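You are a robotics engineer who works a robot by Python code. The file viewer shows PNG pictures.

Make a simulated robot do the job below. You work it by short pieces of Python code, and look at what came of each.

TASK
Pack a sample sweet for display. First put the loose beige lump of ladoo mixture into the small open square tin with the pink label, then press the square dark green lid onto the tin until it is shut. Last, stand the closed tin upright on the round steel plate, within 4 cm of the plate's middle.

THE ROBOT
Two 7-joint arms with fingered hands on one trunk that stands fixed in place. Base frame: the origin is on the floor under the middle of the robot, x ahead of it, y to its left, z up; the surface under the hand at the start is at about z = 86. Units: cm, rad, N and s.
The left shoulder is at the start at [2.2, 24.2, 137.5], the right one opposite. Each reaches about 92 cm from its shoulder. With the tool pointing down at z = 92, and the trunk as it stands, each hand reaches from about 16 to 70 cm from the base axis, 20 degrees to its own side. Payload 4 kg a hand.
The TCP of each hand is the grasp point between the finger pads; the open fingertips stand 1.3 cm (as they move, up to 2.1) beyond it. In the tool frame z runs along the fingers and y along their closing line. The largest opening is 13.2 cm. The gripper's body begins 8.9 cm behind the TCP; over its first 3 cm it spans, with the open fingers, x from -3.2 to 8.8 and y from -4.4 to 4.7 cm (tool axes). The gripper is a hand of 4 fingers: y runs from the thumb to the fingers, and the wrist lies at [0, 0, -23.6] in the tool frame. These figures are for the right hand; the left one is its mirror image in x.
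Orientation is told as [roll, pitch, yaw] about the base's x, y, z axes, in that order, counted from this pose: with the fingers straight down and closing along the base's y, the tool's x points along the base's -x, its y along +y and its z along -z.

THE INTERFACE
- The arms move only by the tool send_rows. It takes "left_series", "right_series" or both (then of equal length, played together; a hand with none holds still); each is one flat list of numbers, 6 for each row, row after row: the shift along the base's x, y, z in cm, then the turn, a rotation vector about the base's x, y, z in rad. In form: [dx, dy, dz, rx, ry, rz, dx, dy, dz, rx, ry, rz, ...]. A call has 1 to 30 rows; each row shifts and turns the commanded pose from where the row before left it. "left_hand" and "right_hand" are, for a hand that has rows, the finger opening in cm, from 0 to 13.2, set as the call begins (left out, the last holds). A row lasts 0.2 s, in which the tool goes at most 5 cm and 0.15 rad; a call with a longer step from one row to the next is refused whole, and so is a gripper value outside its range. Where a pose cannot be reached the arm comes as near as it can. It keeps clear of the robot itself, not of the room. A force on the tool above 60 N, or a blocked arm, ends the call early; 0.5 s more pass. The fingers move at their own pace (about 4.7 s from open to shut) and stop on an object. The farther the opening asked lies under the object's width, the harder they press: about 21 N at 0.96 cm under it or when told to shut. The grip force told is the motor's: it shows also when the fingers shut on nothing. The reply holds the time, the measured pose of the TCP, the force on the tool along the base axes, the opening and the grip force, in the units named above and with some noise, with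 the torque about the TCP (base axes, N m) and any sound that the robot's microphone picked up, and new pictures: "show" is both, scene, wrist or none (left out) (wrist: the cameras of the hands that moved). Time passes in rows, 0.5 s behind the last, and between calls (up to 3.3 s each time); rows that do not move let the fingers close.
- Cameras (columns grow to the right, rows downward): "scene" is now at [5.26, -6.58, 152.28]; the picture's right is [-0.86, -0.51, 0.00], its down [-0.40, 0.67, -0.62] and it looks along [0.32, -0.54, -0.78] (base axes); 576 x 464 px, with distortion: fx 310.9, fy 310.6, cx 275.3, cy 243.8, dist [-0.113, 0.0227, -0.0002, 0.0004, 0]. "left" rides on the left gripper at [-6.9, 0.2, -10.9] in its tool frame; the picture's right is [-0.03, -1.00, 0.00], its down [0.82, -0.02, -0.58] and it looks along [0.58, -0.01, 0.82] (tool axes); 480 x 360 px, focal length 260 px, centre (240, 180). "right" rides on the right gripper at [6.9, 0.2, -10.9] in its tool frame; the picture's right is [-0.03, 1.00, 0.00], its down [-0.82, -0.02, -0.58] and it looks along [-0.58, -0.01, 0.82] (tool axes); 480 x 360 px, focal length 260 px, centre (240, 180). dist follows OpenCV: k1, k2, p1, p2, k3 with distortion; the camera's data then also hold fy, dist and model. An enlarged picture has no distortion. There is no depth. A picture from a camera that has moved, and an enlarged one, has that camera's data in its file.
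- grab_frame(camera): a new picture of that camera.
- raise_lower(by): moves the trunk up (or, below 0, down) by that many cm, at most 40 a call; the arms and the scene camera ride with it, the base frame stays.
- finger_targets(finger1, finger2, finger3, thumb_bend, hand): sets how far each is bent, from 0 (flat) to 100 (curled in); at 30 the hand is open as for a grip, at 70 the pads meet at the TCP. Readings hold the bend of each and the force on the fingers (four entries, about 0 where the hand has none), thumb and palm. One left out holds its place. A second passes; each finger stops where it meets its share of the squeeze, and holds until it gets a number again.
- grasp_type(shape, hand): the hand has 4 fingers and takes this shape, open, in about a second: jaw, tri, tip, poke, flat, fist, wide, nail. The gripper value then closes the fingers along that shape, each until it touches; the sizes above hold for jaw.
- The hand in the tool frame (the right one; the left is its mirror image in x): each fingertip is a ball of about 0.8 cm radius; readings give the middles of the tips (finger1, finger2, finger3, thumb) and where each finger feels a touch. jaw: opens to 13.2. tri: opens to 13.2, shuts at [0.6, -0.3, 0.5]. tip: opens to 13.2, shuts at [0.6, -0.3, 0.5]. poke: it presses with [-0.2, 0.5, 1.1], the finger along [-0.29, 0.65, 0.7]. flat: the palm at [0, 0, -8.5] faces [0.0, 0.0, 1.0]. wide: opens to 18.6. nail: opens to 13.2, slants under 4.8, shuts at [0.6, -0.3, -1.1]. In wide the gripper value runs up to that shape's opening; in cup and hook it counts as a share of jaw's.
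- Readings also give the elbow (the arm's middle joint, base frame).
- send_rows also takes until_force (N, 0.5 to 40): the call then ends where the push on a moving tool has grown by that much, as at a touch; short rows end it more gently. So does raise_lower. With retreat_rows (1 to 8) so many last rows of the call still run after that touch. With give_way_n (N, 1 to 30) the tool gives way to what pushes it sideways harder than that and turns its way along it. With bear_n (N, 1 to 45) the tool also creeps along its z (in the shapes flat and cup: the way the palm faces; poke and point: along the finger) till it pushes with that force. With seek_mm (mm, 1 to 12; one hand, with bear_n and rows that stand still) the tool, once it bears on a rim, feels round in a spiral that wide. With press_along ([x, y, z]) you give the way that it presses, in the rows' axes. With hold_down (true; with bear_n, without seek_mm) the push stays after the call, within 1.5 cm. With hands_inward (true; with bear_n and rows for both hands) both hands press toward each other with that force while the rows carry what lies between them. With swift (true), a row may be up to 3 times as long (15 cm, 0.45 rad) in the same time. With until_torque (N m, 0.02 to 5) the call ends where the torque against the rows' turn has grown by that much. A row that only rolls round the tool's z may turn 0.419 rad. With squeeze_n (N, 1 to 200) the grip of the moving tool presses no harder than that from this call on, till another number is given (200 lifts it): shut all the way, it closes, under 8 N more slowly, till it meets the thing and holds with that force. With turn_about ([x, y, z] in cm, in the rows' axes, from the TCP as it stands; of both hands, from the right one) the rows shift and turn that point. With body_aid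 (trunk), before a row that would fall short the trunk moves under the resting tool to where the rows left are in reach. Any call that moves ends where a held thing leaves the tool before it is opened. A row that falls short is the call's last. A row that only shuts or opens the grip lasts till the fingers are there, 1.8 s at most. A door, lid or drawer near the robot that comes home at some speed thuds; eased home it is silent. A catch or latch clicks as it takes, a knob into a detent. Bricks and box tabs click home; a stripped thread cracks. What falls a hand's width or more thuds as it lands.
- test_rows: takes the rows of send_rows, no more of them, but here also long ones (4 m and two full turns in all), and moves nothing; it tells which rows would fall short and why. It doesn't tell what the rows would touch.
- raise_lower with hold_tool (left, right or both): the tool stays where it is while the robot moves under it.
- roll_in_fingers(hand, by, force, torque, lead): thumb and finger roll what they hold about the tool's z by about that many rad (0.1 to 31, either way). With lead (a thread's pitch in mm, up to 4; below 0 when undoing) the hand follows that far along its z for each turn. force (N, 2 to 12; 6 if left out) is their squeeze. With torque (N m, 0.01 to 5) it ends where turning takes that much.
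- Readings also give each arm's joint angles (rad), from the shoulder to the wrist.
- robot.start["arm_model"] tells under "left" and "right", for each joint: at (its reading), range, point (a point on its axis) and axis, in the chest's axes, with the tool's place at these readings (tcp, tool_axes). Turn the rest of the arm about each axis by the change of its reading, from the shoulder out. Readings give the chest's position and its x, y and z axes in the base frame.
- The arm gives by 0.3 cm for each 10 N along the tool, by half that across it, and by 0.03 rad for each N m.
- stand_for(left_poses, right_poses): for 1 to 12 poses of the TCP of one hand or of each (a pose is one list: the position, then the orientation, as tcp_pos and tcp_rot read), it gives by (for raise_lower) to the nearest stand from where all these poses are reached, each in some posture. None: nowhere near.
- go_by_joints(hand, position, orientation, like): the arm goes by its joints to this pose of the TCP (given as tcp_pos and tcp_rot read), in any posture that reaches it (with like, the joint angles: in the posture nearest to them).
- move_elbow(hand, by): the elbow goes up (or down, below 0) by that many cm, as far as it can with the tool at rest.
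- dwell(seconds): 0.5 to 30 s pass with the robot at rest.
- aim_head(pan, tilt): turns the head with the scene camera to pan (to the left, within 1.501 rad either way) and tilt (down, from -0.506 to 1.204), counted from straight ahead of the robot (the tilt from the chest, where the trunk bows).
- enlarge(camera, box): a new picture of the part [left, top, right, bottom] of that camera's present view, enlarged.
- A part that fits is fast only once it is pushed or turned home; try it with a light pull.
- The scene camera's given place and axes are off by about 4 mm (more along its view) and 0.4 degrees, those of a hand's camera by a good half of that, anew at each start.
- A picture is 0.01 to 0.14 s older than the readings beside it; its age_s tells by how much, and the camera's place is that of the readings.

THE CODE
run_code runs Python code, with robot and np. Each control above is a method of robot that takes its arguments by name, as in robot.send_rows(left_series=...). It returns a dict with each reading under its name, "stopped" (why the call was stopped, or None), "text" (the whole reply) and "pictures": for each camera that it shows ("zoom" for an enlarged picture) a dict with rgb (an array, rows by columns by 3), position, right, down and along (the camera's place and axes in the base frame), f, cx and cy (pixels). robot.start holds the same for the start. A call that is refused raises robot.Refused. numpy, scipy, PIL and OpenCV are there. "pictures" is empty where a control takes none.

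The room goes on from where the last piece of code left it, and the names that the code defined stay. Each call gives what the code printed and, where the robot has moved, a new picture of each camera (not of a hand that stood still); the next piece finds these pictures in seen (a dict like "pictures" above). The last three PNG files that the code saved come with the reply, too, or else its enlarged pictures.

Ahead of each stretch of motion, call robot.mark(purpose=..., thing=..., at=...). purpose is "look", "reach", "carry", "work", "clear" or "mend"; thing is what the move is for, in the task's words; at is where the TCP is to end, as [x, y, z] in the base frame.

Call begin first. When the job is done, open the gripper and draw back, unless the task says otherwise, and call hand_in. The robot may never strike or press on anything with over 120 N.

Request:
begin()

```text
The code runs in /workdir/runs/start0.
clock: 0.0
left_tcp_pos: [39.86, -0.93, 126.49]
left_tcp_rot: [-0.001, 0.001, 0.0]
left_force: [-0.5, -0.1, -0.5]
left_wrist_torque: [-0.03, 0.0, -0.02]
left_grip_width: 13.18
left_grip_force: 0.1
left_shape: jaw
left_bend: [30.0, 30.0, 30.0, 30.0]
left_finger forces: [0.1, 0.1, 0.1, 0.0, 0.0, 0.1]
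left_fingertips: [[-1.78, 7.38, 0.56], [1.76, 7.45, 0.47], [1.81, -7.41, 0.53], [-1.85, -7.41, 0.56]]
left_joint angles: [1.686, 0.265, -1.325, 1.803, -1.401, 1.812, 0.002]
left_elbow: [37.13, 30.49, 141.99]
right_tcp_pos: [35.16, -48.25, 127.81]
right_tcp_rot: [0.0, 0.0, 0.001]
right_force: [0.5, -0.2, 0.8]
right_wrist_torque: [0.01, 0.02, -0.01]
right_grip_width: 13.19
right_grip_force: 0.0
right_shape: jaw
right_bend: [30.0, 30.0, 30.0, 30.0]
right_finger forces: [0.1, 0.0, 0.1, 0.0, 0.0, 0.0]
right_fingertips: [[1.86, 7.39, 0.57], [-1.84, 7.37, 0.46], [-1.75, -7.43, 0.52], [1.78, -7.35, 0.5]]
right_joint angles: [1.059, 1.478, -0.595, 1.96, -1.431, 2.012, 2.059]
right_elbow: [7.66, -59.2, 137.36]
trunk travel left (down, up): [-60.0, 15.5]
chest position: [0.19, 0.02, 137.32]
chest axes: [[1.0, 0.0002, -0.0074], [-0.0002, 1.0, 0.0001], [0.0074, -0.0001, 1.0]]
head pan, tilt: [-1.035, 0.897]
at 0 s; pictures: scene, right, left
```

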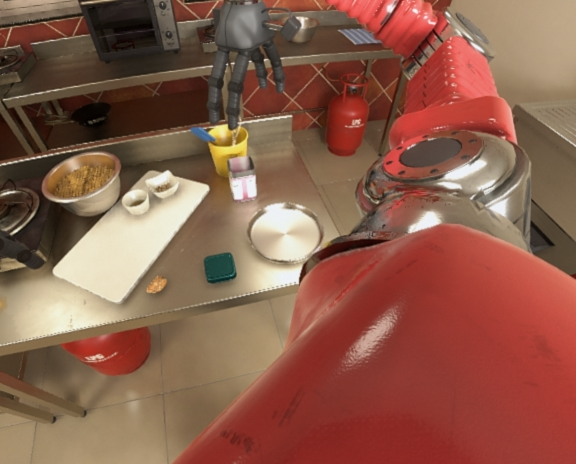

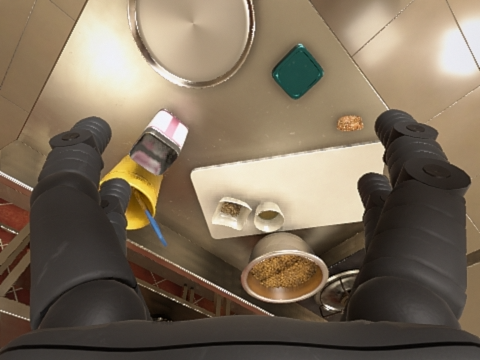

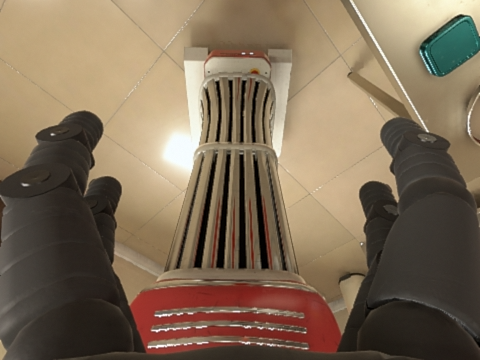

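```python
from PIL import Image
import cv2
S=robot.start
print(S.keys())
for k,p in S['pictures'].items():
    print(k,{a:(b if a!='rgb' else b.shape) for a,b in p.items()})
print(S['arm_model'])
z1=robot.enlarge(camera='scene',box=[190,120,290,220])
z2=robot.enlarge(camera='scene',box=[130,220,250,320])
z3=robot.enlarge(camera='right',box=[110,90,210,190])
for z in (z1,z2,z3):
    print({a:(b if a!='rgb' else b.shape) for a,b in z['pictures']['zoom'].items()})
```

```text
dict_keys(['stopped', 'text', 'clock', 'left_tcp_pos', 'left_tcp_rot', 'left_force', 'left_wrist_torque', 'left_grip_width', 'left_grip_force', 'left_shape', 'left_bend', 'left_finger forces', 'left_fingertips', 'left_joint angles', 'left_elbow', 'right_tcp_pos', 'right_tcp_rot', 'right_force', 'right_wrist_torque', 'right_grip_width', 'right_grip_force', 'right_shape', 'right_bend', 'right_finger forces', 'right_fingertips', 'right_joint angles', 'right_elbow', 'trunk travel left (down, up)', 'chest position', 'chest axes', 'head pan, tilt', 'pictures', 'arm_model'])
scene {'position': array([  5.26,  -6.58, 152.28]), 'right': array([-8.599e-01, -5.105e-01,  6.000e-04]), 'down': array([-0.3994,  0.672 , -0.6236]), 'along': array([ 0.318 , -0.5364, -0.7818]), 'f': 310.9, 'cx': 275.3, 'cy': 243.8, 'fy': 310.6, 'dist': array([-0.113 ,  0.0227, -0.0002,  0.0004,  0.    ]), 'model': 'radial', 'age_s': 0.088, 'rgb': (464, 576, 3)}
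right {'position': array([ 28.25, -48.11, 138.65]), 'right': array([ 2.480e-02,  9.997e-01, -3.000e-04]), 'down': array([ 0.8171, -0.02  ,  0.5761]), 'along': array([ 0.5759, -0.0145, -0.8174]), 'f': 259.7, 'cx': 240.0, 'cy': 180.0, 'age_s': 0.08, 'rgb': (360, 480, 3)}
left {'position': array([ 46.87,  -0.92, 137.26]), 'right': array([ 2.620e-02, -9.997e-01,  7.000e-04]), 'down': array([-0.8159, -0.021 ,  0.5779]), 'along': array([-0.5777, -0.0157, -0.8161]), 'f': 259.7, 'cx': 240.0, 'cy': 180.0, 'age_s': 0.086, 'rgb': (360, 480, 3)}
{'left': {'at': [1.68546, 0.26494, -1.32453, 1.80362, -1.40167, 1.81148, 0.00122], 'range': [[-1.15192, 2.96706], [-0.40143, 2.56563], [-2.56563, 2.56563], [0.03491, 2.51327], [-2.86234, 2.86234], [-2.00713, 2.00713], [-3.00197, 3.00197]], 'point': [[1.91, 17.05, 0.15], [1.91, 24.25, 0.15], [12.08, 27.02, 1.33], [36.5, 30.62, 4.91], [39.5, 20.59, 7.93], [39.43, -0.96, 13.22], [39.47, -0.96, 7.72]], 'axis': [[0.0, -1.0, 0.0001], [-0.1151, 0.0001, 0.9934], [-0.9587, -0.2618, -0.1111], [0.175, -0.2353, -0.956], [0.0031, 0.9712, -0.2384], [1.0, -0.0014, 0.0074], [-0.0074, 0.0001, 1.0]], 'slides': [False, False, False, False, False, False, False], 'tcp': [39.61, -0.96, -10.41], 'tool_axes': [[-1.0, 0.0003, -0.0074], [0.0003, 1.0, -0.0001], [0.0074, -0.0001, -1.0]]}, 'right': {'at': [1.05994, 1.47864, -0.59603, 1.95966, -1.43152, 2.01184, 2.06019], 'range': [[-1.15192, 2.96706], [-0.40143, 2.56563], [-2.56563, 2.56563], [0.03491, 2.51327], [-2.86234, 2.86234], [-2.00713, 2.00713], [-3.00197, 3.00197]], 'point': [[1.91, -17.03, 0.15], [1.91, -24.23, 0.15], [2.76, -34.79, -0.32], [7.49, -59.28, -0.05], [17.07, -57.62, 4.87], [34.71, -48.18, 14.47], [34.75, -48.18, 8.97]], 'axis': [[0.0, -1.0, 0.0001], [-0.4884, -0.0001, -0.8726], [0.0803, -0.9958, -0.0449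], [-0.445, -0.0761, 0.8923], [0.7949, 0.4253, 0.4327], [-0.4702, 0.8825, -0.0037], [0.0075, -0.0002, -1.0]], 'slides': [False, False, False, False, False, False, False], 'tcp': [34.89, -48.19, -9.16], 'tool_axes': [[-1.0, -0.0002, -0.0075], [-0.0002, 1.0, -0.0002], [0.0075, -0.0002, -1.0]]}}
{'position': array([  5.26,  -6.58, 152.28]), 'right': array([-8.599e-01, -5.105e-01,  6.000e-04]), 'down': array([-0.3994,  0.672 , -0.6236]), 'along': array([ 0.318 , -0.5364, -0.7818]), 'f': 1384.7, 'cx': 449.9, 'cy': 566.7, 'age_s': 0.088, 'rgb': (461, 576, 3)}
{'position': array([  5.26,  -6.58, 152.28]), 'right': array([-8.599e-01, -5.105e-01,  6.000e-04]), 'down': array([-0.3994,  0.672 , -0.6236]), 'along': array([ 0.318 , -0.5364, -0.7818]), 'f': 1387.4, 'cx': 679.5, 'cy': 109.2, 'age_s': 0.088, 'rgb': (461, 576, 3)}
{'position': array([ 28.25, -48.11, 138.65]), 'right': array([ 2.480e-02,  9.997e-01, -3.000e-04]), 'down': array([ 0.8171, -0.02  ,  0.5761]), 'along': array([ 0.5759, -0.0145, -0.8174]), 'f': 934.9, 'cx': 528.0, 'cy': 324.0, 'age_s': 0.08, 'rgb': (360, 480, 3)}
at 0 s; pictures: 002_zoom.png, 003_zoom.png, 004_zoom.png
```

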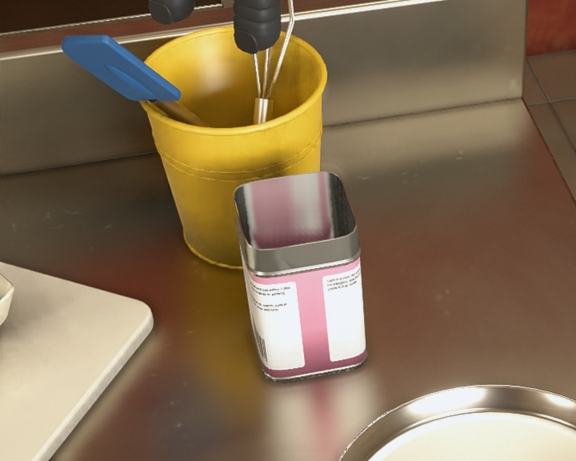

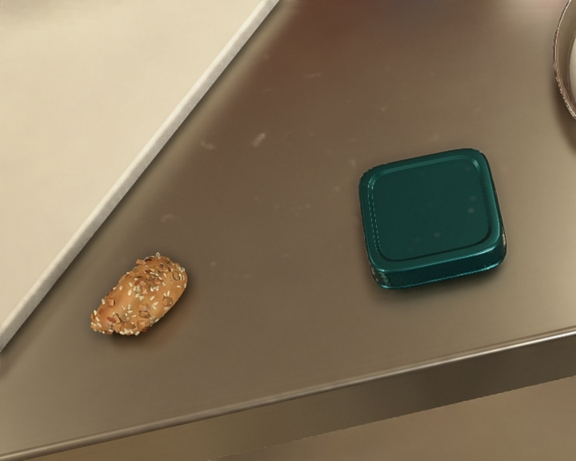

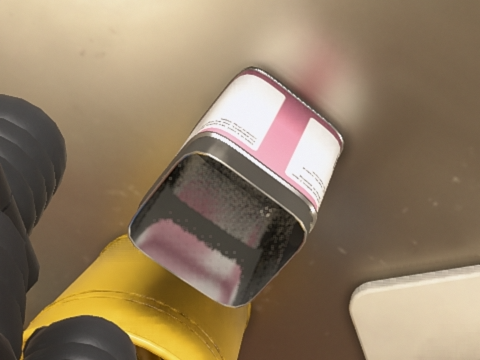

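```python
Z={}
Z['s_tin']=z1['pictures']['zoom'];Z['s_ll']=z2['pictures']['zoom'];Z['r_tin']=z3['pictures']['zoom']
def zoom(cam,box,name=None):
    z=robot.enlarge(camera=cam,box=box)['pictures']['zoom']
    if name: Z[name]=z
    return z
def ray(p,u,v):
    if 'dist' in p:
        K=np.array([[p['f'],0,p['cx']],[0,p['fy'],p['cy']],[0,0,1]])
        x,y=cv2.undistortPoints(np.array([[[u,v]]],float),K,np.array(p['dist']))[0,0]
    else:
        x=(u-p['cx'])/p['f'];y=(v-p['cy'])/p['f']
    d=x*np.array(p['right'])+y*np.array(p['down'])+np.array(p['along'])
    return np.array(p['position'],float),d/np.linalg.norm(d)
def onz(p,u,v,z):
    o,d=ray(p,u,v);return o+d*(z-o[2])/d[2]
def tri(*obs):
    A=np.zeros((3,3));b=np.zeros(3);R=[]
    for p,u,v in obs:
        o,d=ray(p,u,v);M=np.eye(3)-np.outer(d,d);A+=M;b+=M@o;R.append((o,M))
    x=np.linalg.solve(A,b)
    return x,[round(float(np.linalg.norm(M@(x-o))),2) for o,M in R]
def proj(p,X):
    X=np.atleast_2d(X)-np.array(p['position'])
    x=X@np.array(p['right']);y=X@np.array(p['down']);z=X@np.array(p['along'])
    x=x/z;y=y/z
    if 'dist' in p:
        k1,k2,p1,p2,k3=p['dist'];r=x*x+y*y;s=1+k1*r+k2*r*r
        x,y=x*s+2*p1*x*y+p2*(r+2*x*x),y*s+p1*(r+2*y*y)+2*p2*x*y
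    return np.c_[x*p['f']+p['cx'],y*p.get('fy',p['f'])+p['cy']]
np.set_printoptions(precision=3,suppress=True)
zoom('right',[258,35,348,105],'r_lid')
zoom('right',[310,93,390,153],'r_lump')
zoom('right',[115,0,275,120],'r_plate')
```

```text
at 0 s; pictures: 005_zoom.png, 006_zoom.png, 007_zoom.png
```

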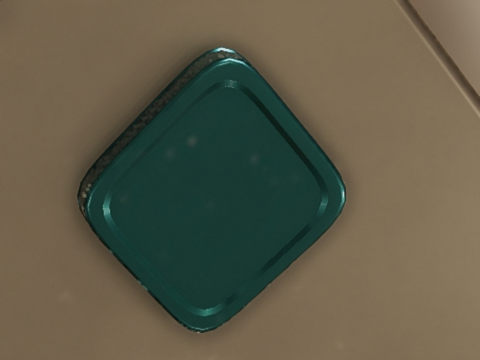

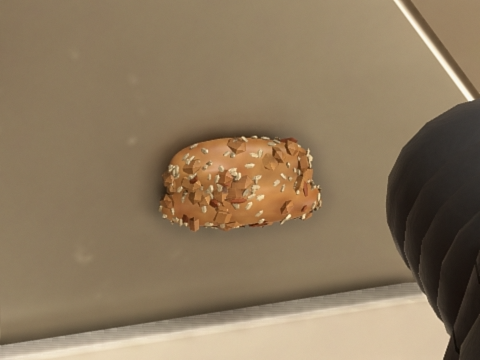

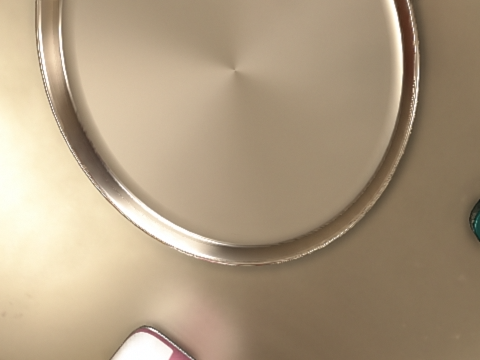

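```python
zoom('scene',[235,190,335,275],'s_plate')
zoom('scene',[195,140,290,216],'s_tin2')
zoom('left',[400,5,480,85],'l_lid')
```

```text
at 0 s; pictures: 008_zoom.png, 009_zoom.png, 010_zoom.png
```

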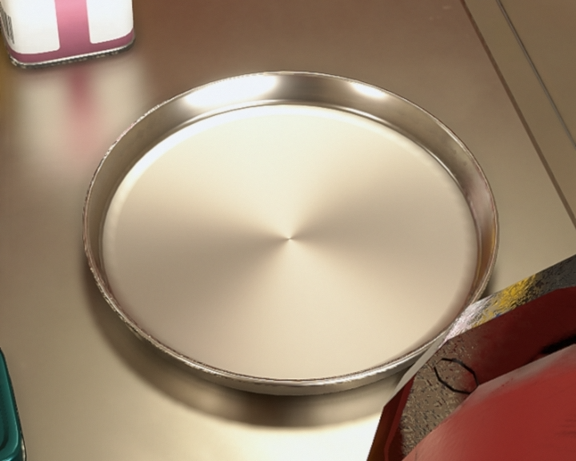

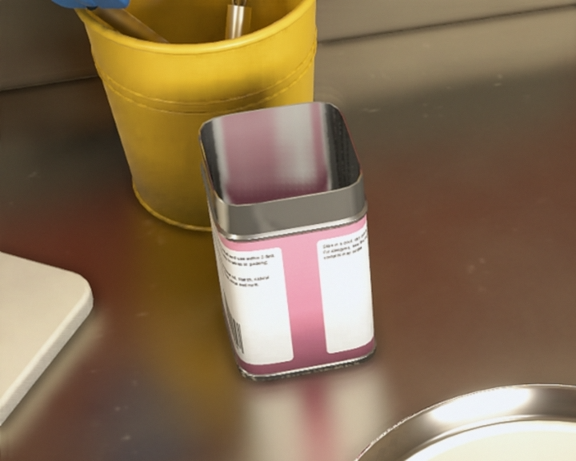

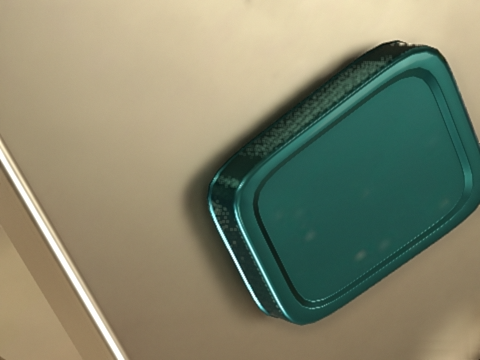

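```python
print('plate',tri((Z['s_plate'],290,238),(Z['r_plate'],236,69)))
print('lid',tri((Z['s_ll'],430,208),(Z['r_lid'],217,197),(Z['l_lid'],363,190)))
print('lid',tri((Z['s_ll'],430,208),(Z['r_lid'],217,197)))
print('lid',tri((Z['r_lid'],217,197),(Z['l_lid'],363,190)))
print('lump',tri((Z['s_ll'],140,295),(Z['r_lump'],240,183)))
for a,b in [((220,208),(315,228)),((367,185),(190,145)),((333,98),(122,235)),((199,122),(238,313))]:
    print('rim',tri((Z['s_tin2'],*a),(Z['r_tin'],*b)))
print('bottom mid',tri((Z['s_tin2'],311,371),(Z['r_tin'],300,97)))
print('label corner',tri((Z['s_tin2'],281,250),(Z['r_tin'],285,172)))
print('label corner',tri((Z['s_tin2'],318,242),(Z['r_tin'],257,152)))
```

```text
plate (array([ 31.603, -56.304,  86.277]), [0.15, 0.15])
lid (array([ 40.31 , -37.701,  87.577]), [0.24, 0.25, 0.43])
lid (array([ 40.053, -37.562,  87.71 ]), [0.08, 0.08])
lid (array([ 40.402, -37.651,  87.829]), [0.31, 0.31])
lump (array([ 50.715, -25.359,  86.681]), [0.06, 0.06])
rim (array([ 51.156, -59.46 ,  97.278]), [0.05, 0.05])
rim (array([ 46.664, -64.972,  96.726]), [0.14, 0.14])
rim (array([ 51.343, -69.316,  97.267]), [0.03, 0.03])
rim (array([ 56.194, -64.467,  97.15 ]), [0.16, 0.16])
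bottom mid (array([ 48.759, -62.099,  85.811]), [0.0, 0.0])
label corner (array([ 49.453, -61.396,  94.13 ]), [0.13, 0.13])
label corner (array([ 48.142, -62.591,  94.342]), [0.18, 0.18])
at 0 s; pictures: none, as the robot has not moved
```

```python
from scipy.optimize import least_squares
from scipy.spatial.transform import Rotation as Rot
def rsq(cx,cy,z,a,r,yaw,n=10,m=1):
    P=[]
    for k in range(4):
        c=np.array([[1,1],[-1,1],[-1,-1],[1,-1]][k])*(a/2-r)
        for t in np.linspace(k*np.pi/2,(k+1)*np.pi/2,n):
            P.append(c+r*np.array([np.cos(t),np.sin(t)]))
    P=np.array(P);R=np.array([[np.cos(yaw),-np.sin(yaw)],[np.sin(yaw),np.cos(yaw)]])
    P=P@R.T+[cx,cy]
    return np.c_[P,np.full(len(P),z)]
def lidmask(p):
    im=p['rgb'].astype(int)
    m=((im[...,1]-im[...,0]>8)&(im[...,2]-im[...,0]>0))|(im.sum(2)<110)
    m=cv2.morphologyEx(m.astype(np.uint8),cv2.MORPH_CLOSE,np.ones((7,7),np.uint8))
    cs,_=cv2.findContours(m,cv2.RETR_EXTERNAL,cv2.CHAIN_APPROX_NONE)
    c=max(cs,key=cv2.contourArea)
    h=cv2.convexHull(c);mm=np.zeros_like(m);cv2.fillPoly(mm,[h],1)
    c=cv2.findContours(mm,cv2.RETR_EXTERNAL,cv2.CHAIN_APPROX_NONE)[0][0][:,0,:]
    H,W=m.shape
    c=c[(c[:,0]>2)&(c[:,0]<W-3)&(c[:,1]>2)&(c[:,1]<H-3)]
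    return c[::6].astype(float)
def sd(poly,pts):
    h=cv2.convexHull(poly.astype(np.float32))
    return np.array([cv2.pointPolygonTest(h,(float(x),float(y)),True) for x,y in pts])
def draw(p,curves,name=None,pts=None,sc=2):
    im=cv2.resize(p['rgb'],None,fx=sc,fy=sc,interpolation=cv2.INTER_CUBIC).copy()
    for C in curves:
        q=(proj(p,C)+0.5)*sc-0.5
        cv2.polylines(im,[np.round(q*16).astype(np.int32)],True,(255,0,0),1,cv2.LINE_AA,4)
    if pts is not None:
        for x,y in pts: cv2.circle(im,(int(x*sc),int(y*sc)),2,(0,0,255),-1)
    if name: Image.fromarray(im).save(name)
    return im
for k in ['s_ll','r_lid','l_lid']:
    c=lidmask(Z[k])
    def res(x):
        M=np.r_[rsq(x[0],x[1],85.95,x[2],x[3],x[4]),rsq(x[0],x[1],85.95+x[5],x[2],x[3],x[4])]
        return sd(proj(Z[k],M),c)
    r=least_squares(res,[40.2,-37.6,7,1,0.8,1.8],diff_step=1e-3,loss='soft_l1')
    x=r.x;print(k,x,np.std(r.fun))
    draw(Z[k],[rsq(x[0],x[1],85.95,x[2],x[3],x[4]),rsq(x[0],x[1],85.95+x[5],x[2],x[3],x[4])],k+'.png',c)
```

```text
s_ll [ 39.794 -37.384   7.463   1.77    0.783   2.13 ] 0.6692282376734395
r_lid [ 40.293 -37.612   7.518   1.394   0.783   1.69 ] 0.7231659825617783
l_lid [ 40.542 -37.842   7.784   1.709   0.793   1.57 ] 0.923171946236554
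at 0 s; pictures: s_ll.png, r_lid.png, l_lid.png
```

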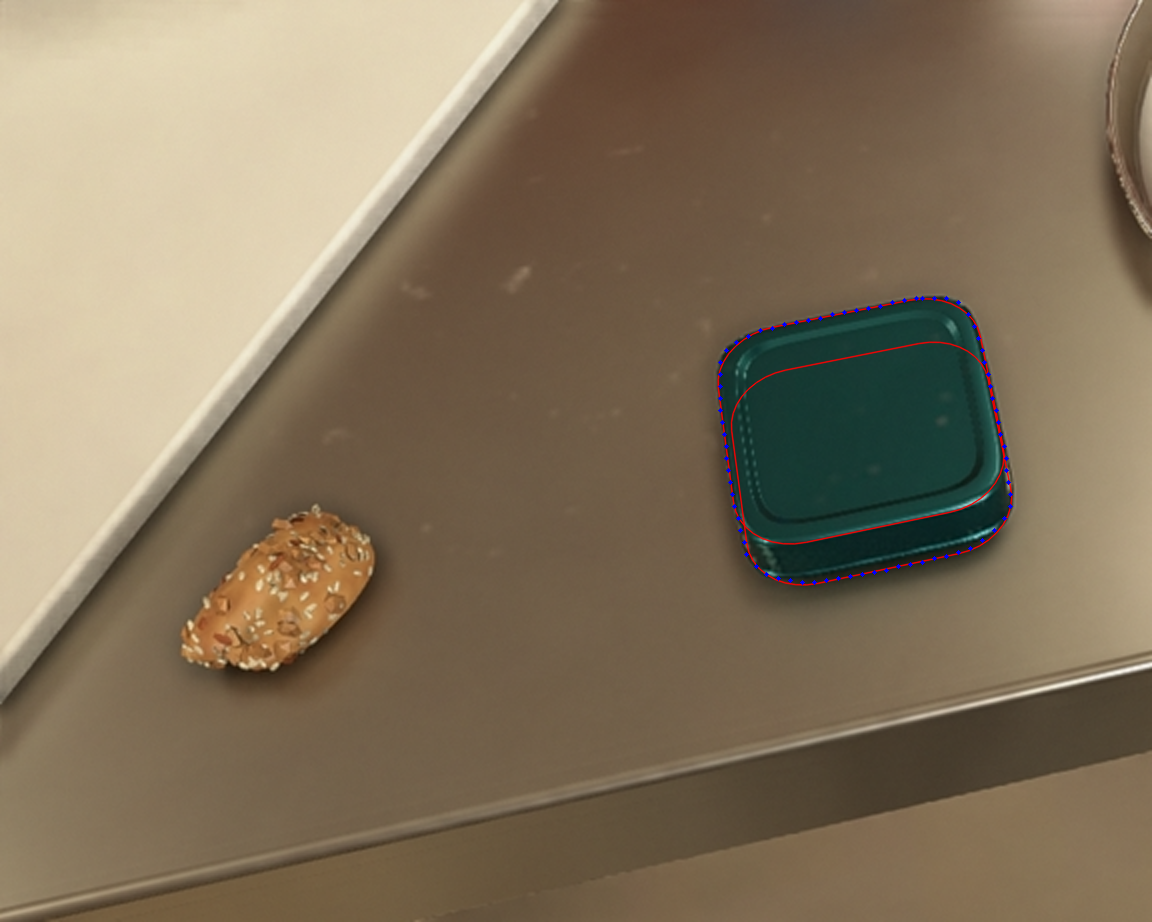

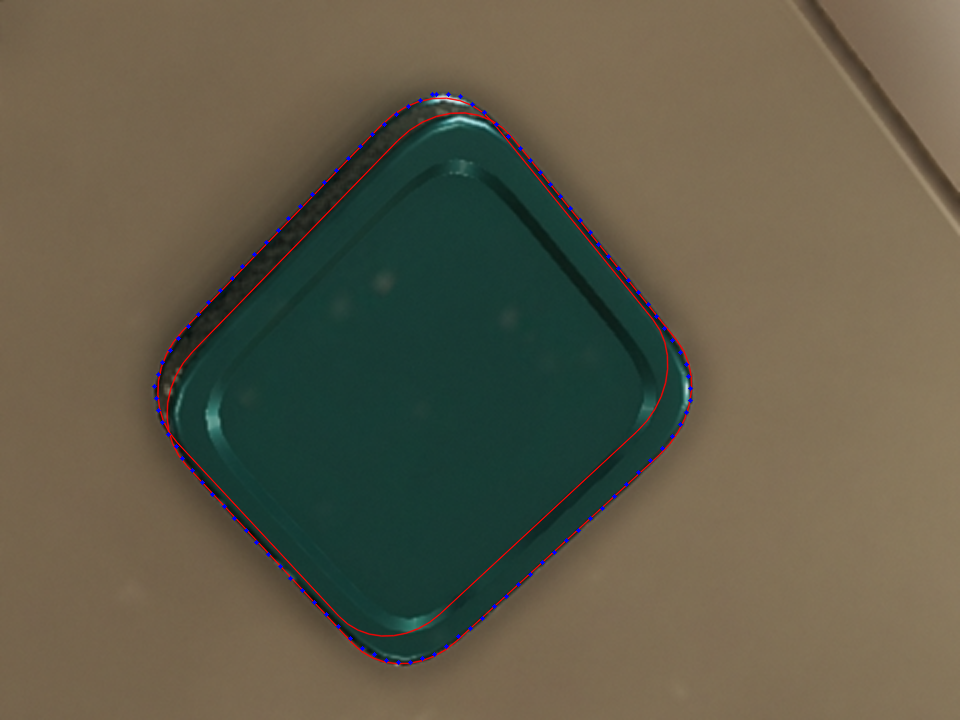

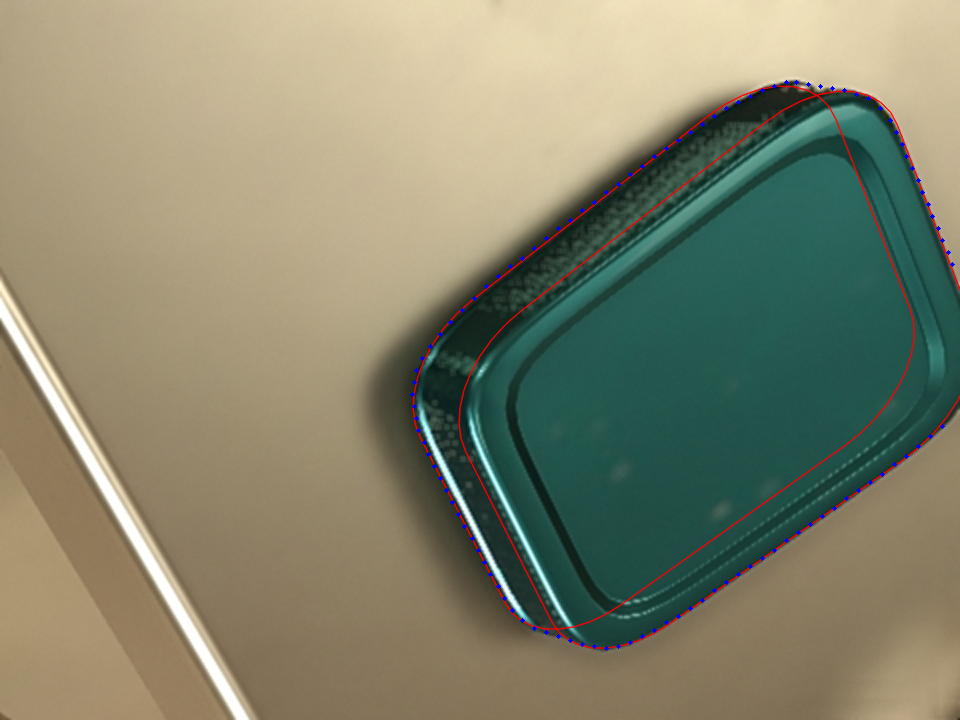

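```python
for k in ['s_tin2','r_tin']:
    draw(Z[k],[rsq(51.35,-64.5,97.1,7.0,1.3,0.785),rsq(51.35,-64.5,85.95,7.0,1.3,0.785)],k+'.png')
for uv in [(160,205),(322,200),(240,138),(240,229),(172,155),(305,145)]:
    print(onz(Z['r_lump'],*uv,87.0))
for uv in [(91,322),(186,275),(160,255),(135,335)]:
    print(onz(Z['s_ll'],*uv,87.0))
p=zoom('scene',[170,60,300,190],'s_pot');Image.fromarray(p['rgb']).save('pot.png')
```

```text
[ 51.397 -28.124  87.   ]
[ 51.349 -22.429  87.   ]
[ 48.977 -25.831  87.   ]
[ 52.392 -25.087  87.   ]
[ 49.538 -28.06   87.   ]
[ 49.286 -23.525  87.   ]
[ 51.484 -22.704  87.   ]
[ 49.17  -27.501  87.   ]
[ 51.319 -27.732  87.   ]
[ 48.888 -23.328  87.   ]
at 0 s; pictures: s_tin2.png, r_tin.png, pot.png
```

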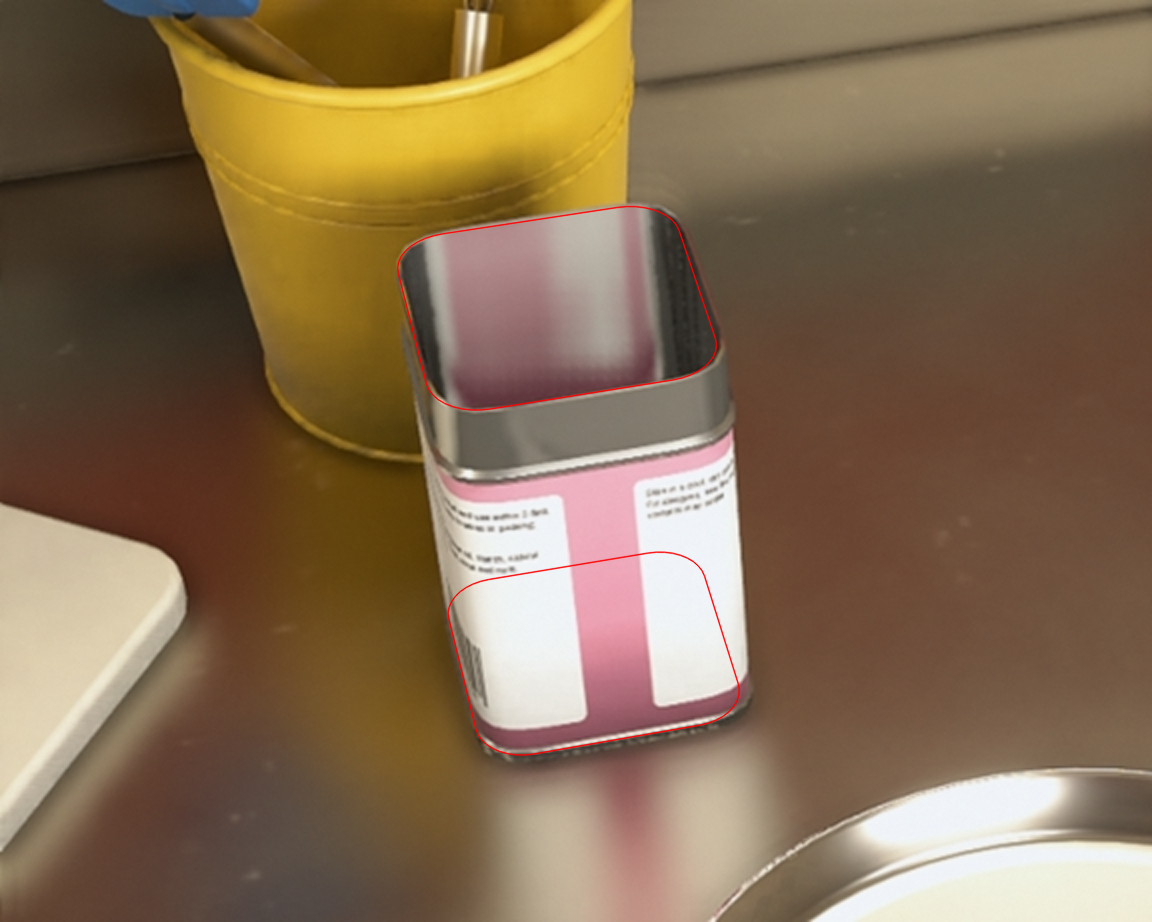

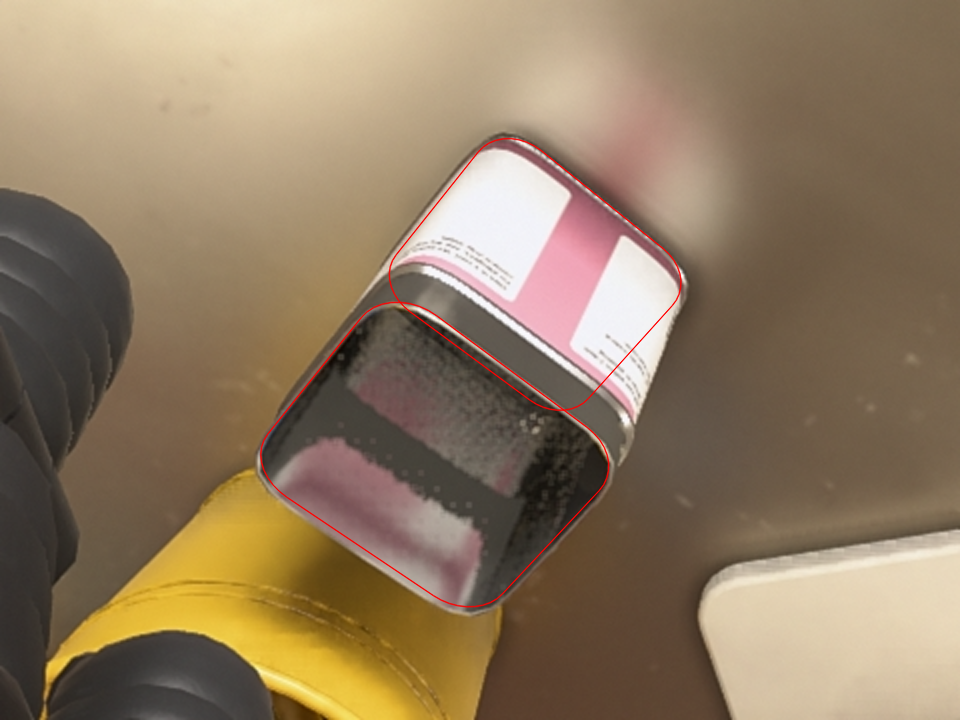

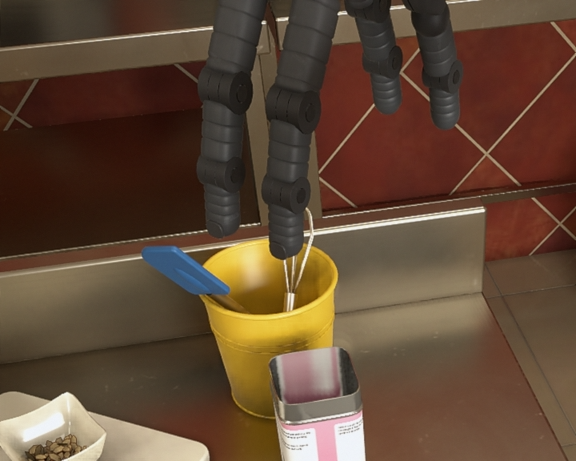

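```python
PR=S['pictures']['right'];PS=S['pictures']['scene']
print('spatula',tri((Z['s_pot'],146,252),(PR,165,243)))
print('board edge',onz(Z['r_lump'],240,310,86),onz(Z['r_lump'],20,345,86))
for z in (99,100,101):
    print('pot rim',z,[onz(Z['s_pot'],*uv,z)[:2] for uv in [(275,314),(338,272),(200,285),(270,238)]], onz(PR,150,200,z))
print('pot base',onz(Z['s_tin2'],195,230,86),onz(Z['s_tin2'],133,187,86))
def T(rows):
    r=robot.test_rows(right_series=[float(v) for row in rows for v in row]);print(r['text']);return r
p0=np.array(S['right_tcp_pos'])
def rel(poses,p=p0,y=0):
    rows=[]
    for q in poses:
        rows.append(list(np.array(q[:3])-p)+[0,0,q[3]-y]);p=np.array(q[:3]);y=q[3]
    return rows
for a,b in [(-1.57,-0.785),(1.57,0.785)]:
    T(rel([[50.7,-25.4,97,a],[50.7,-25.4,87.8,a],[50.7,-28,102,a],[51.35,-64.5,102,b],[51.35,-64.5,96,b],[51.35,-64.5,102,b],[40.2,-37.6,100,b],[40.2,-37.6,88,b],[40.2,-37.6,100,b],[51.35,-64.5,102,b],[51.35,-64.5,93,b],[51.35,-64.5,98,b],[31.6,-56.3,98,b],[31.6,-56.3,93,b]]))
print(robot.stand_for(right_poses=[[50.7,-25.4,87.8,0,0,-1.57],[51.35,-64.5,92,0,0,-0.785],[40.2,-37.6,88,0,0,-0.785]])['text'])
```

```text
spatula (array([ 67.49 , -63.842, 104.073]), [0.07, 0.07])
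board edge [ 56.178 -23.918  86.   ] [ 57.474 -32.006  86.   ]
pot rim 99 [array([ 57.613, -67.987]), array([ 56.529, -76.437]), array([ 66.236, -68.17 ]), array([ 65.478, -77.974])] [ 60.58  -66.705  99.   ]
pot rim 100 [array([ 56.631, -66.835]), array([ 55.567, -75.125]), array([ 65.092, -67.014]), array([ 64.348, -76.634])] [ 59.764 -66.236 100.   ]
pot rim 101 [array([ 55.648, -65.682]), array([ 54.605, -73.814]), array([ 63.947, -65.858]), array([ 63.217, -75.294])] [ 58.949 -65.767 101.   ]
pot base [ 60.57  -68.025  86.   ] [ 65.876 -69.287  86.   ]
right hand would fall short: row 1, 2, 3, 4 (row 1: joint 6, 7 at its end (1 is at the shoulder); short by 20.7 cm and 0.785 rad; another posture of the arm reaches the last pose; with body_aid the robot looks for a place from which the rows are in reach)
right fingertips at the last pose, as now bent (base frame): [[35.5, -49.7, 92.6], [38.0, -52.3, 92.6], [27.6, -62.8, 92.6], [25.0, -60.2, 92.6]]
every row is in reach
right fingertips at the last pose, as now bent (base frame): [[25.0, -52.3, 92.6], [27.6, -49.7, 92.6], [38.0, -60.2, 92.6], [35.5, -62.7, 92.6]]
by: -20.0
at 0 s; pictures: scene
```

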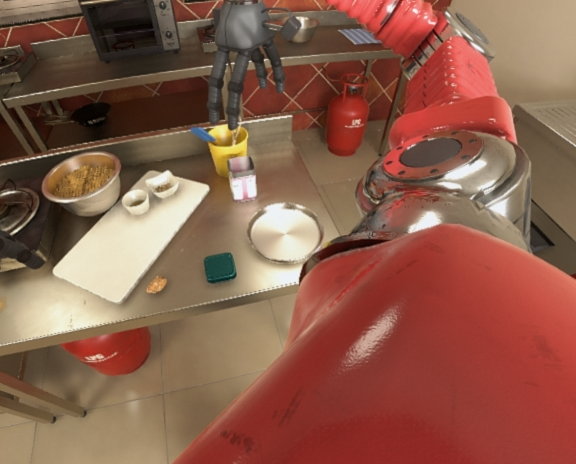

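```python
a,b=1.57,-0.785
for zz in (93,91.5,90,88):
    T(rel([[50.7,-25.4,97,a],[50.7,-25.4,87.3,a],[50.7,-28,102,a],[51.35,-64.5,102,b],[51.35,-64.5,96,b],[51.35,-64.5,102,b],[40.2,-37.6,100,b],[40.2,-37.6,87.5,b],[40.2,-37.6,100,b],[51.35,-64.5,102,b],[51.35,-64.5,zz,b],[51.35,-64.5,98,b],[31.6,-56.3,98,b],[31.6,-56.3,93,b]]))
p=zoom('right',[80,140,200,255],'r_pot');Image.fromarray(p['rgb']).resize((960,720)).save('rpot.png')
p=zoom('scene',[185,95,275,180],'s_pot2');Image.fromarray(p['rgb']).resize((1152,922)).save('spot.png')
p=zoom('scene',[125,260,190,312],'s_lump');Image.fromarray(p['rgb']).resize((1152,922)).save('slump.png')
```

```text
every row is in reach
right fingertips at the last pose, as now bent (base frame): [[35.5, -49.7, 92.6], [38.0, -52.3, 92.6], [27.6, -62.7, 92.6], [25.0, -60.2, 92.6]]
every row is in reach
right fingertips at the last pose, as now bent (base frame): [[35.5, -49.7, 92.6], [38.0, -52.3, 92.6], [27.6, -62.7, 92.6], [25.0, -60.2, 92.6]]
every row is in reach
right fingertips at the last pose, as now bent (base frame): [[35.5, -49.7, 92.6], [38.0, -52.3, 92.6], [27.6, -62.7, 92.6], [25.0, -60.2, 92.6]]
right hand would fall short: row 11 (row 11: the arm is stretched; short by 0.5 cm and 0.0 rad; another posture of the arm reaches the last pose; with body_aid the robot looks for a place from which the rows are in reach)
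right fingertips at the last pose, as now bent (base frame): [[35.5, -49.7, 92.6], [38.0, -52.3, 92.6], [27.6, -62.7, 92.6], [25.0, -60.2, 92.6]]
at 0 s; pictures: scene, rpot.png, spot.png, slump.png
```

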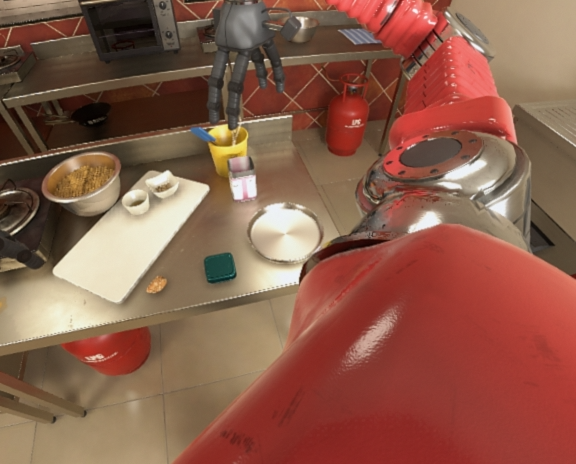

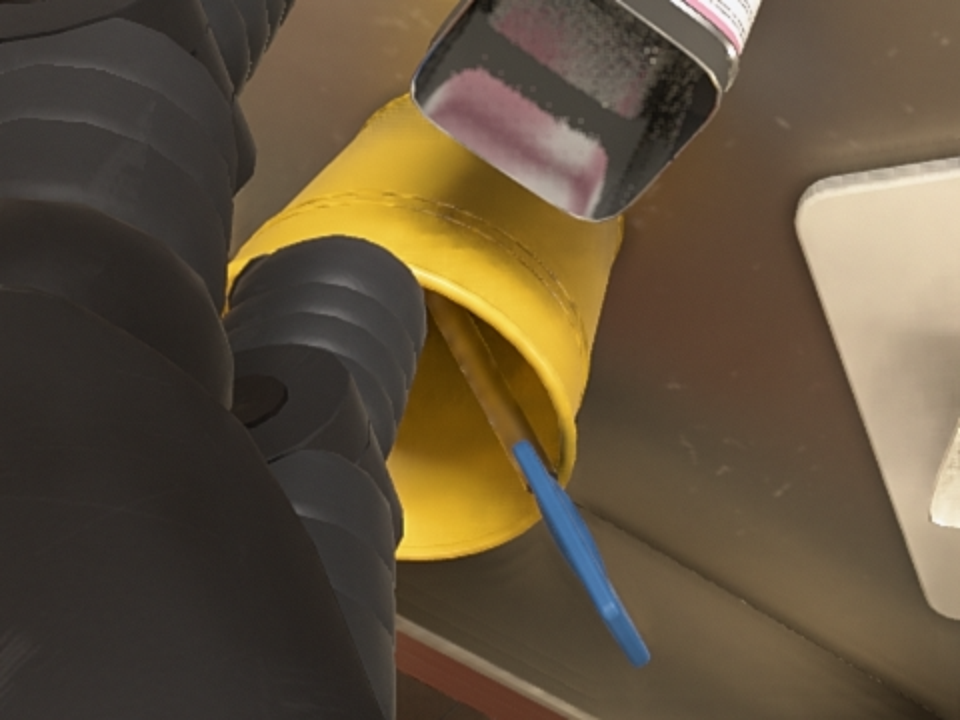

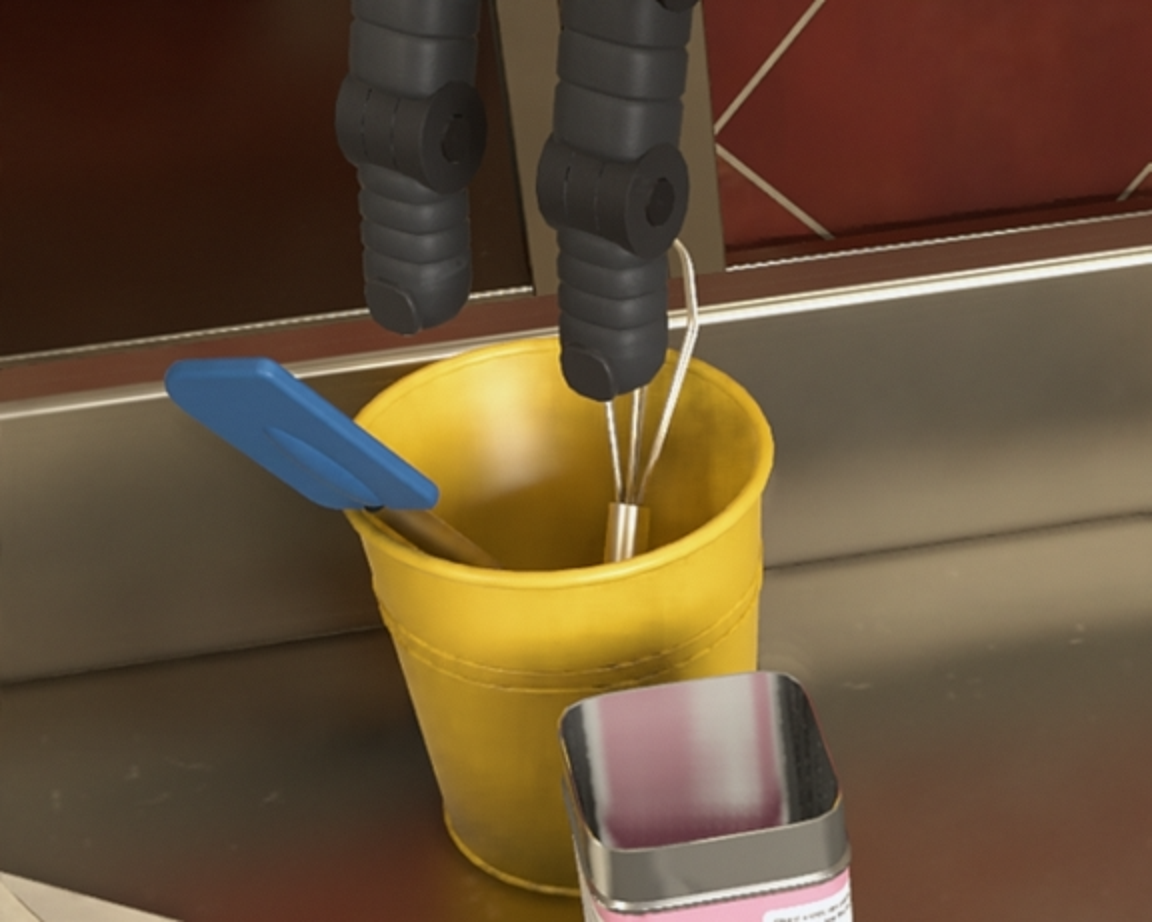

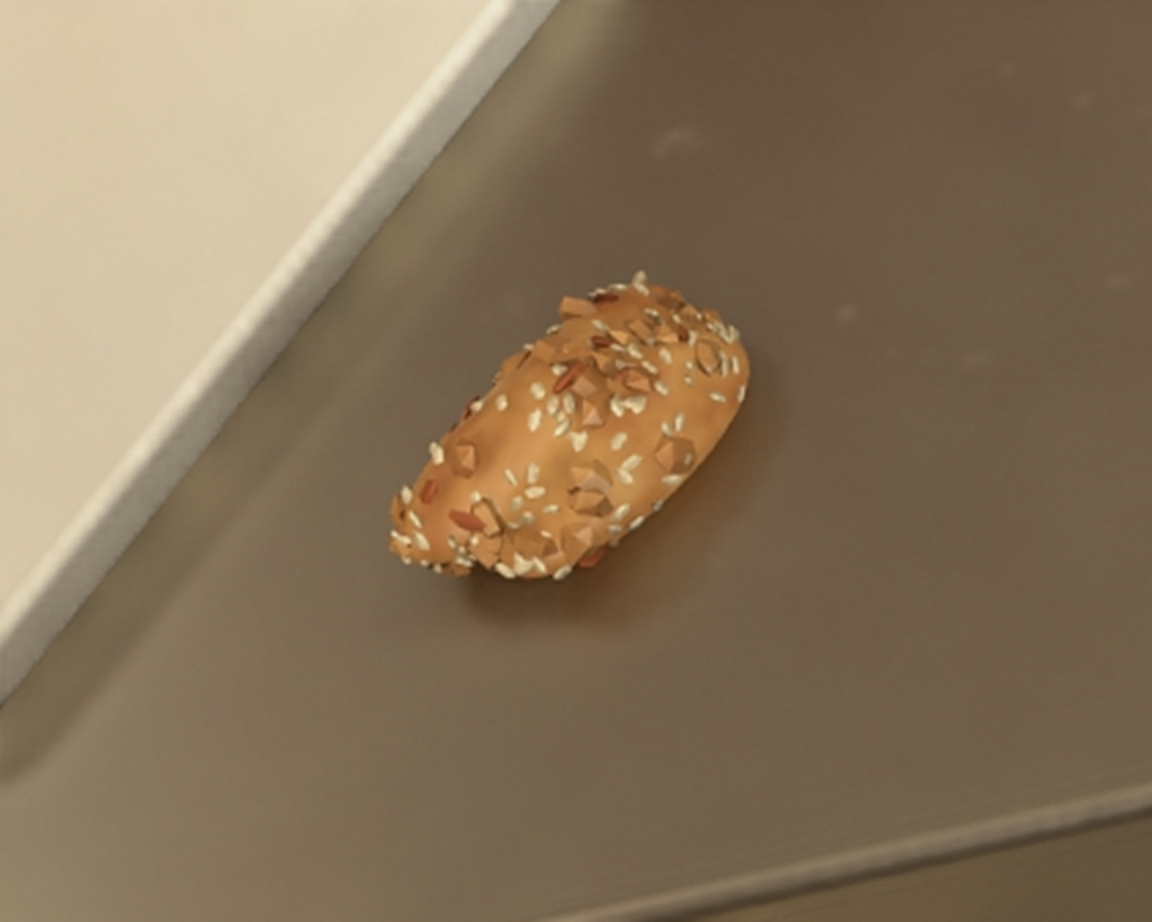

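```python
from scipy.interpolate import BSpline
cmd=np.array([35.16,-48.25,127.81,0.0])   # commanded x,y,z,yaw
def path(ctrl,start=None,vmax=4.0,wmax=0.135,nmin=3):
    P=np.array([cmd if start is None else start]+[np.array(c,float) for c in ctrl])
    k=min(3,len(P)-1) if len(P)<=3 else 2
    t=np.r_[[0]*k,np.linspace(0,1,len(P)-k+1),[1]*k]
    C=BSpline(t,P,k)(np.linspace(0,1,800))
    d=np.diff(C,axis=0);c=np.maximum(np.linalg.norm(d[:,:3],axis=1)/vmax,np.abs(d[:,3])/wmax)
    s=np.r_[0,np.cumsum(c)]
    n=max(nmin,int(np.ceil(s[-1]+2.0)))
    w=np.minimum(1,np.minimum(np.arange(1,n+1),np.arange(n,0,-1))/3.0)
    u=np.r_[0,np.cumsum(w)]/w.sum()*s[-1]
    Q=np.array([np.interp(u,s,C[:,i]) for i in range(4)]).T
    D=np.diff(Q,axis=0)
    return [[d[0],d[1],d[2],0,0,d[3]] for d in D],Q
def flat(rows): return [float(v) for r in rows for v in r]
def brief(r):
    print('\n'.join(l for l in r['text'].split('\n') if not l.startswith('left_') and not l.startswith('chest axes') and not l.startswith('head')));print('--')
def go(ctrl,vmax=4.0,wmax=0.135,nmin=3,pre=0,post=0,**kw):
    global cmd,last
    rows,Q=path(ctrl,vmax=vmax,wmax=wmax,nmin=nmin)
    rows=[[0]*6]*pre+rows+[[0]*6]*post
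    r=robot.send_rows(right_series=flat(rows),**kw)
    cmd=Q[-1].copy()
    if r['stopped']: cmd=np.r_[r['right_tcp_pos'],r['right_tcp_rot'][2]]
    last=r;brief(r);return r
# pot rim fit
def circ(x,n=200):
    t=np.linspace(0,2*np.pi,n);return np.c_[x[0]+x[3]*np.cos(t),x[1]+x[3]*np.sin(t),np.full(n,x[2])]
a_=np.array([(430,268),(530,350),(575,440),(545,515),(440,560)])/2;b_=np.array([(560,585),(700,545),(772,455),(700,362),(540,338),(400,380),(370,540)])/2
r=least_squares(lambda x:np.r_[sd(proj(Z['r_pot'],circ(x)),a_),sd(proj(Z['s_pot2'],circ(x)),b_)],[61,-72,100,6.5],diff_step=1e-3);print('pot',r.x,r.fun)
ctrl=[[48,-29,115,1.3],[50.7,-25.4,102,1.571],[50.7,-25.4,95,1.571]]
rows,Q=path(ctrl);print(len(rows))
t=T(rows)
if 'every row' in t['text']:
    robot.mark(purpose='reach',thing='lump of ladoo mixture',at=[50.7,-25.4,88.1])
    go(ctrl,right_hand=5.2)
```

```text
pot [ 62.662 -73.287  98.188   6.724] [-1.43   2.65  -1.065 -1.402 -1.634 -0.475 -0.51  -0.075  0.448  0.398
  1.47   1.78 ]
17
every row is in reach
right fingertips at the last pose, as now bent (base frame): [[43.2, -27.1, 94.6], [43.2, -23.5, 94.6], [58.0, -23.5, 94.6], [58.0, -27.1, 94.6]]
clock: 4.5
right_tcp_pos: [50.6, -25.35, 94.98]
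right_tcp_rot: [0.002, 0.001, 1.572]
right_force: [0.0, 0.2, 0.5]
right_wrist_torque: [0.0, 0.0, 0.03]
right_grip_width: 5.16
right_grip_force: 0.0
right_shape: jaw
right_bend: [54.0, 54.0, 54.0, 54.0]
right_finger forces: [0.0, 0.0, 0.0, 0.0, 0.0, 0.0]
right_fingertips: [[1.83, 3.42, 0.49], [-1.76, 3.41, 0.47], [-1.77, -3.44, 0.55], [1.8, -3.41, 0.55]]
right_joint angles: [0.997, 0.756, -1.258, 1.595, -1.984, 1.482, 0.792]
right_elbow: [25.81, -46.34, 122.98]
right joints allow a turn about the tool's z of: [2.269, -3.84]
trunk travel left (down, up): [-60.0, 15.5]
chest position: [0.19, -0.06, 137.42]
--
at 5 s; pictures: scene, right
```

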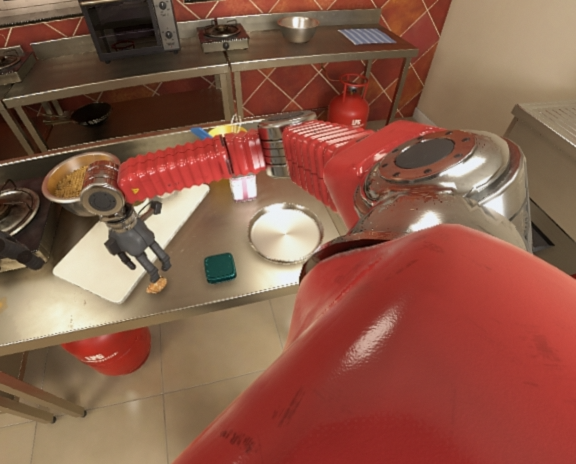

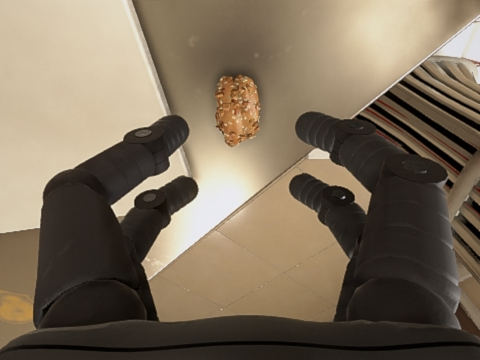

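```python
P1=seen['right']
p=zoom('right',[180,65,300,155],'r_lump2');Image.fromarray(p['rgb']).resize((960,720),Image.BICUBIC).save('a.png')
Image.fromarray(Z['r_lump']['rgb'][110:260,140:340]).resize((1000,750),Image.BICUBIC).save('b.png')
p=zoom('scene',[95,215,195,305],'s_hand');Image.fromarray(p['rgb']).resize((1152,922),Image.BICUBIC).save('c.png')
```

```text
at 5 s; pictures: a.png, b.png, c.png
```

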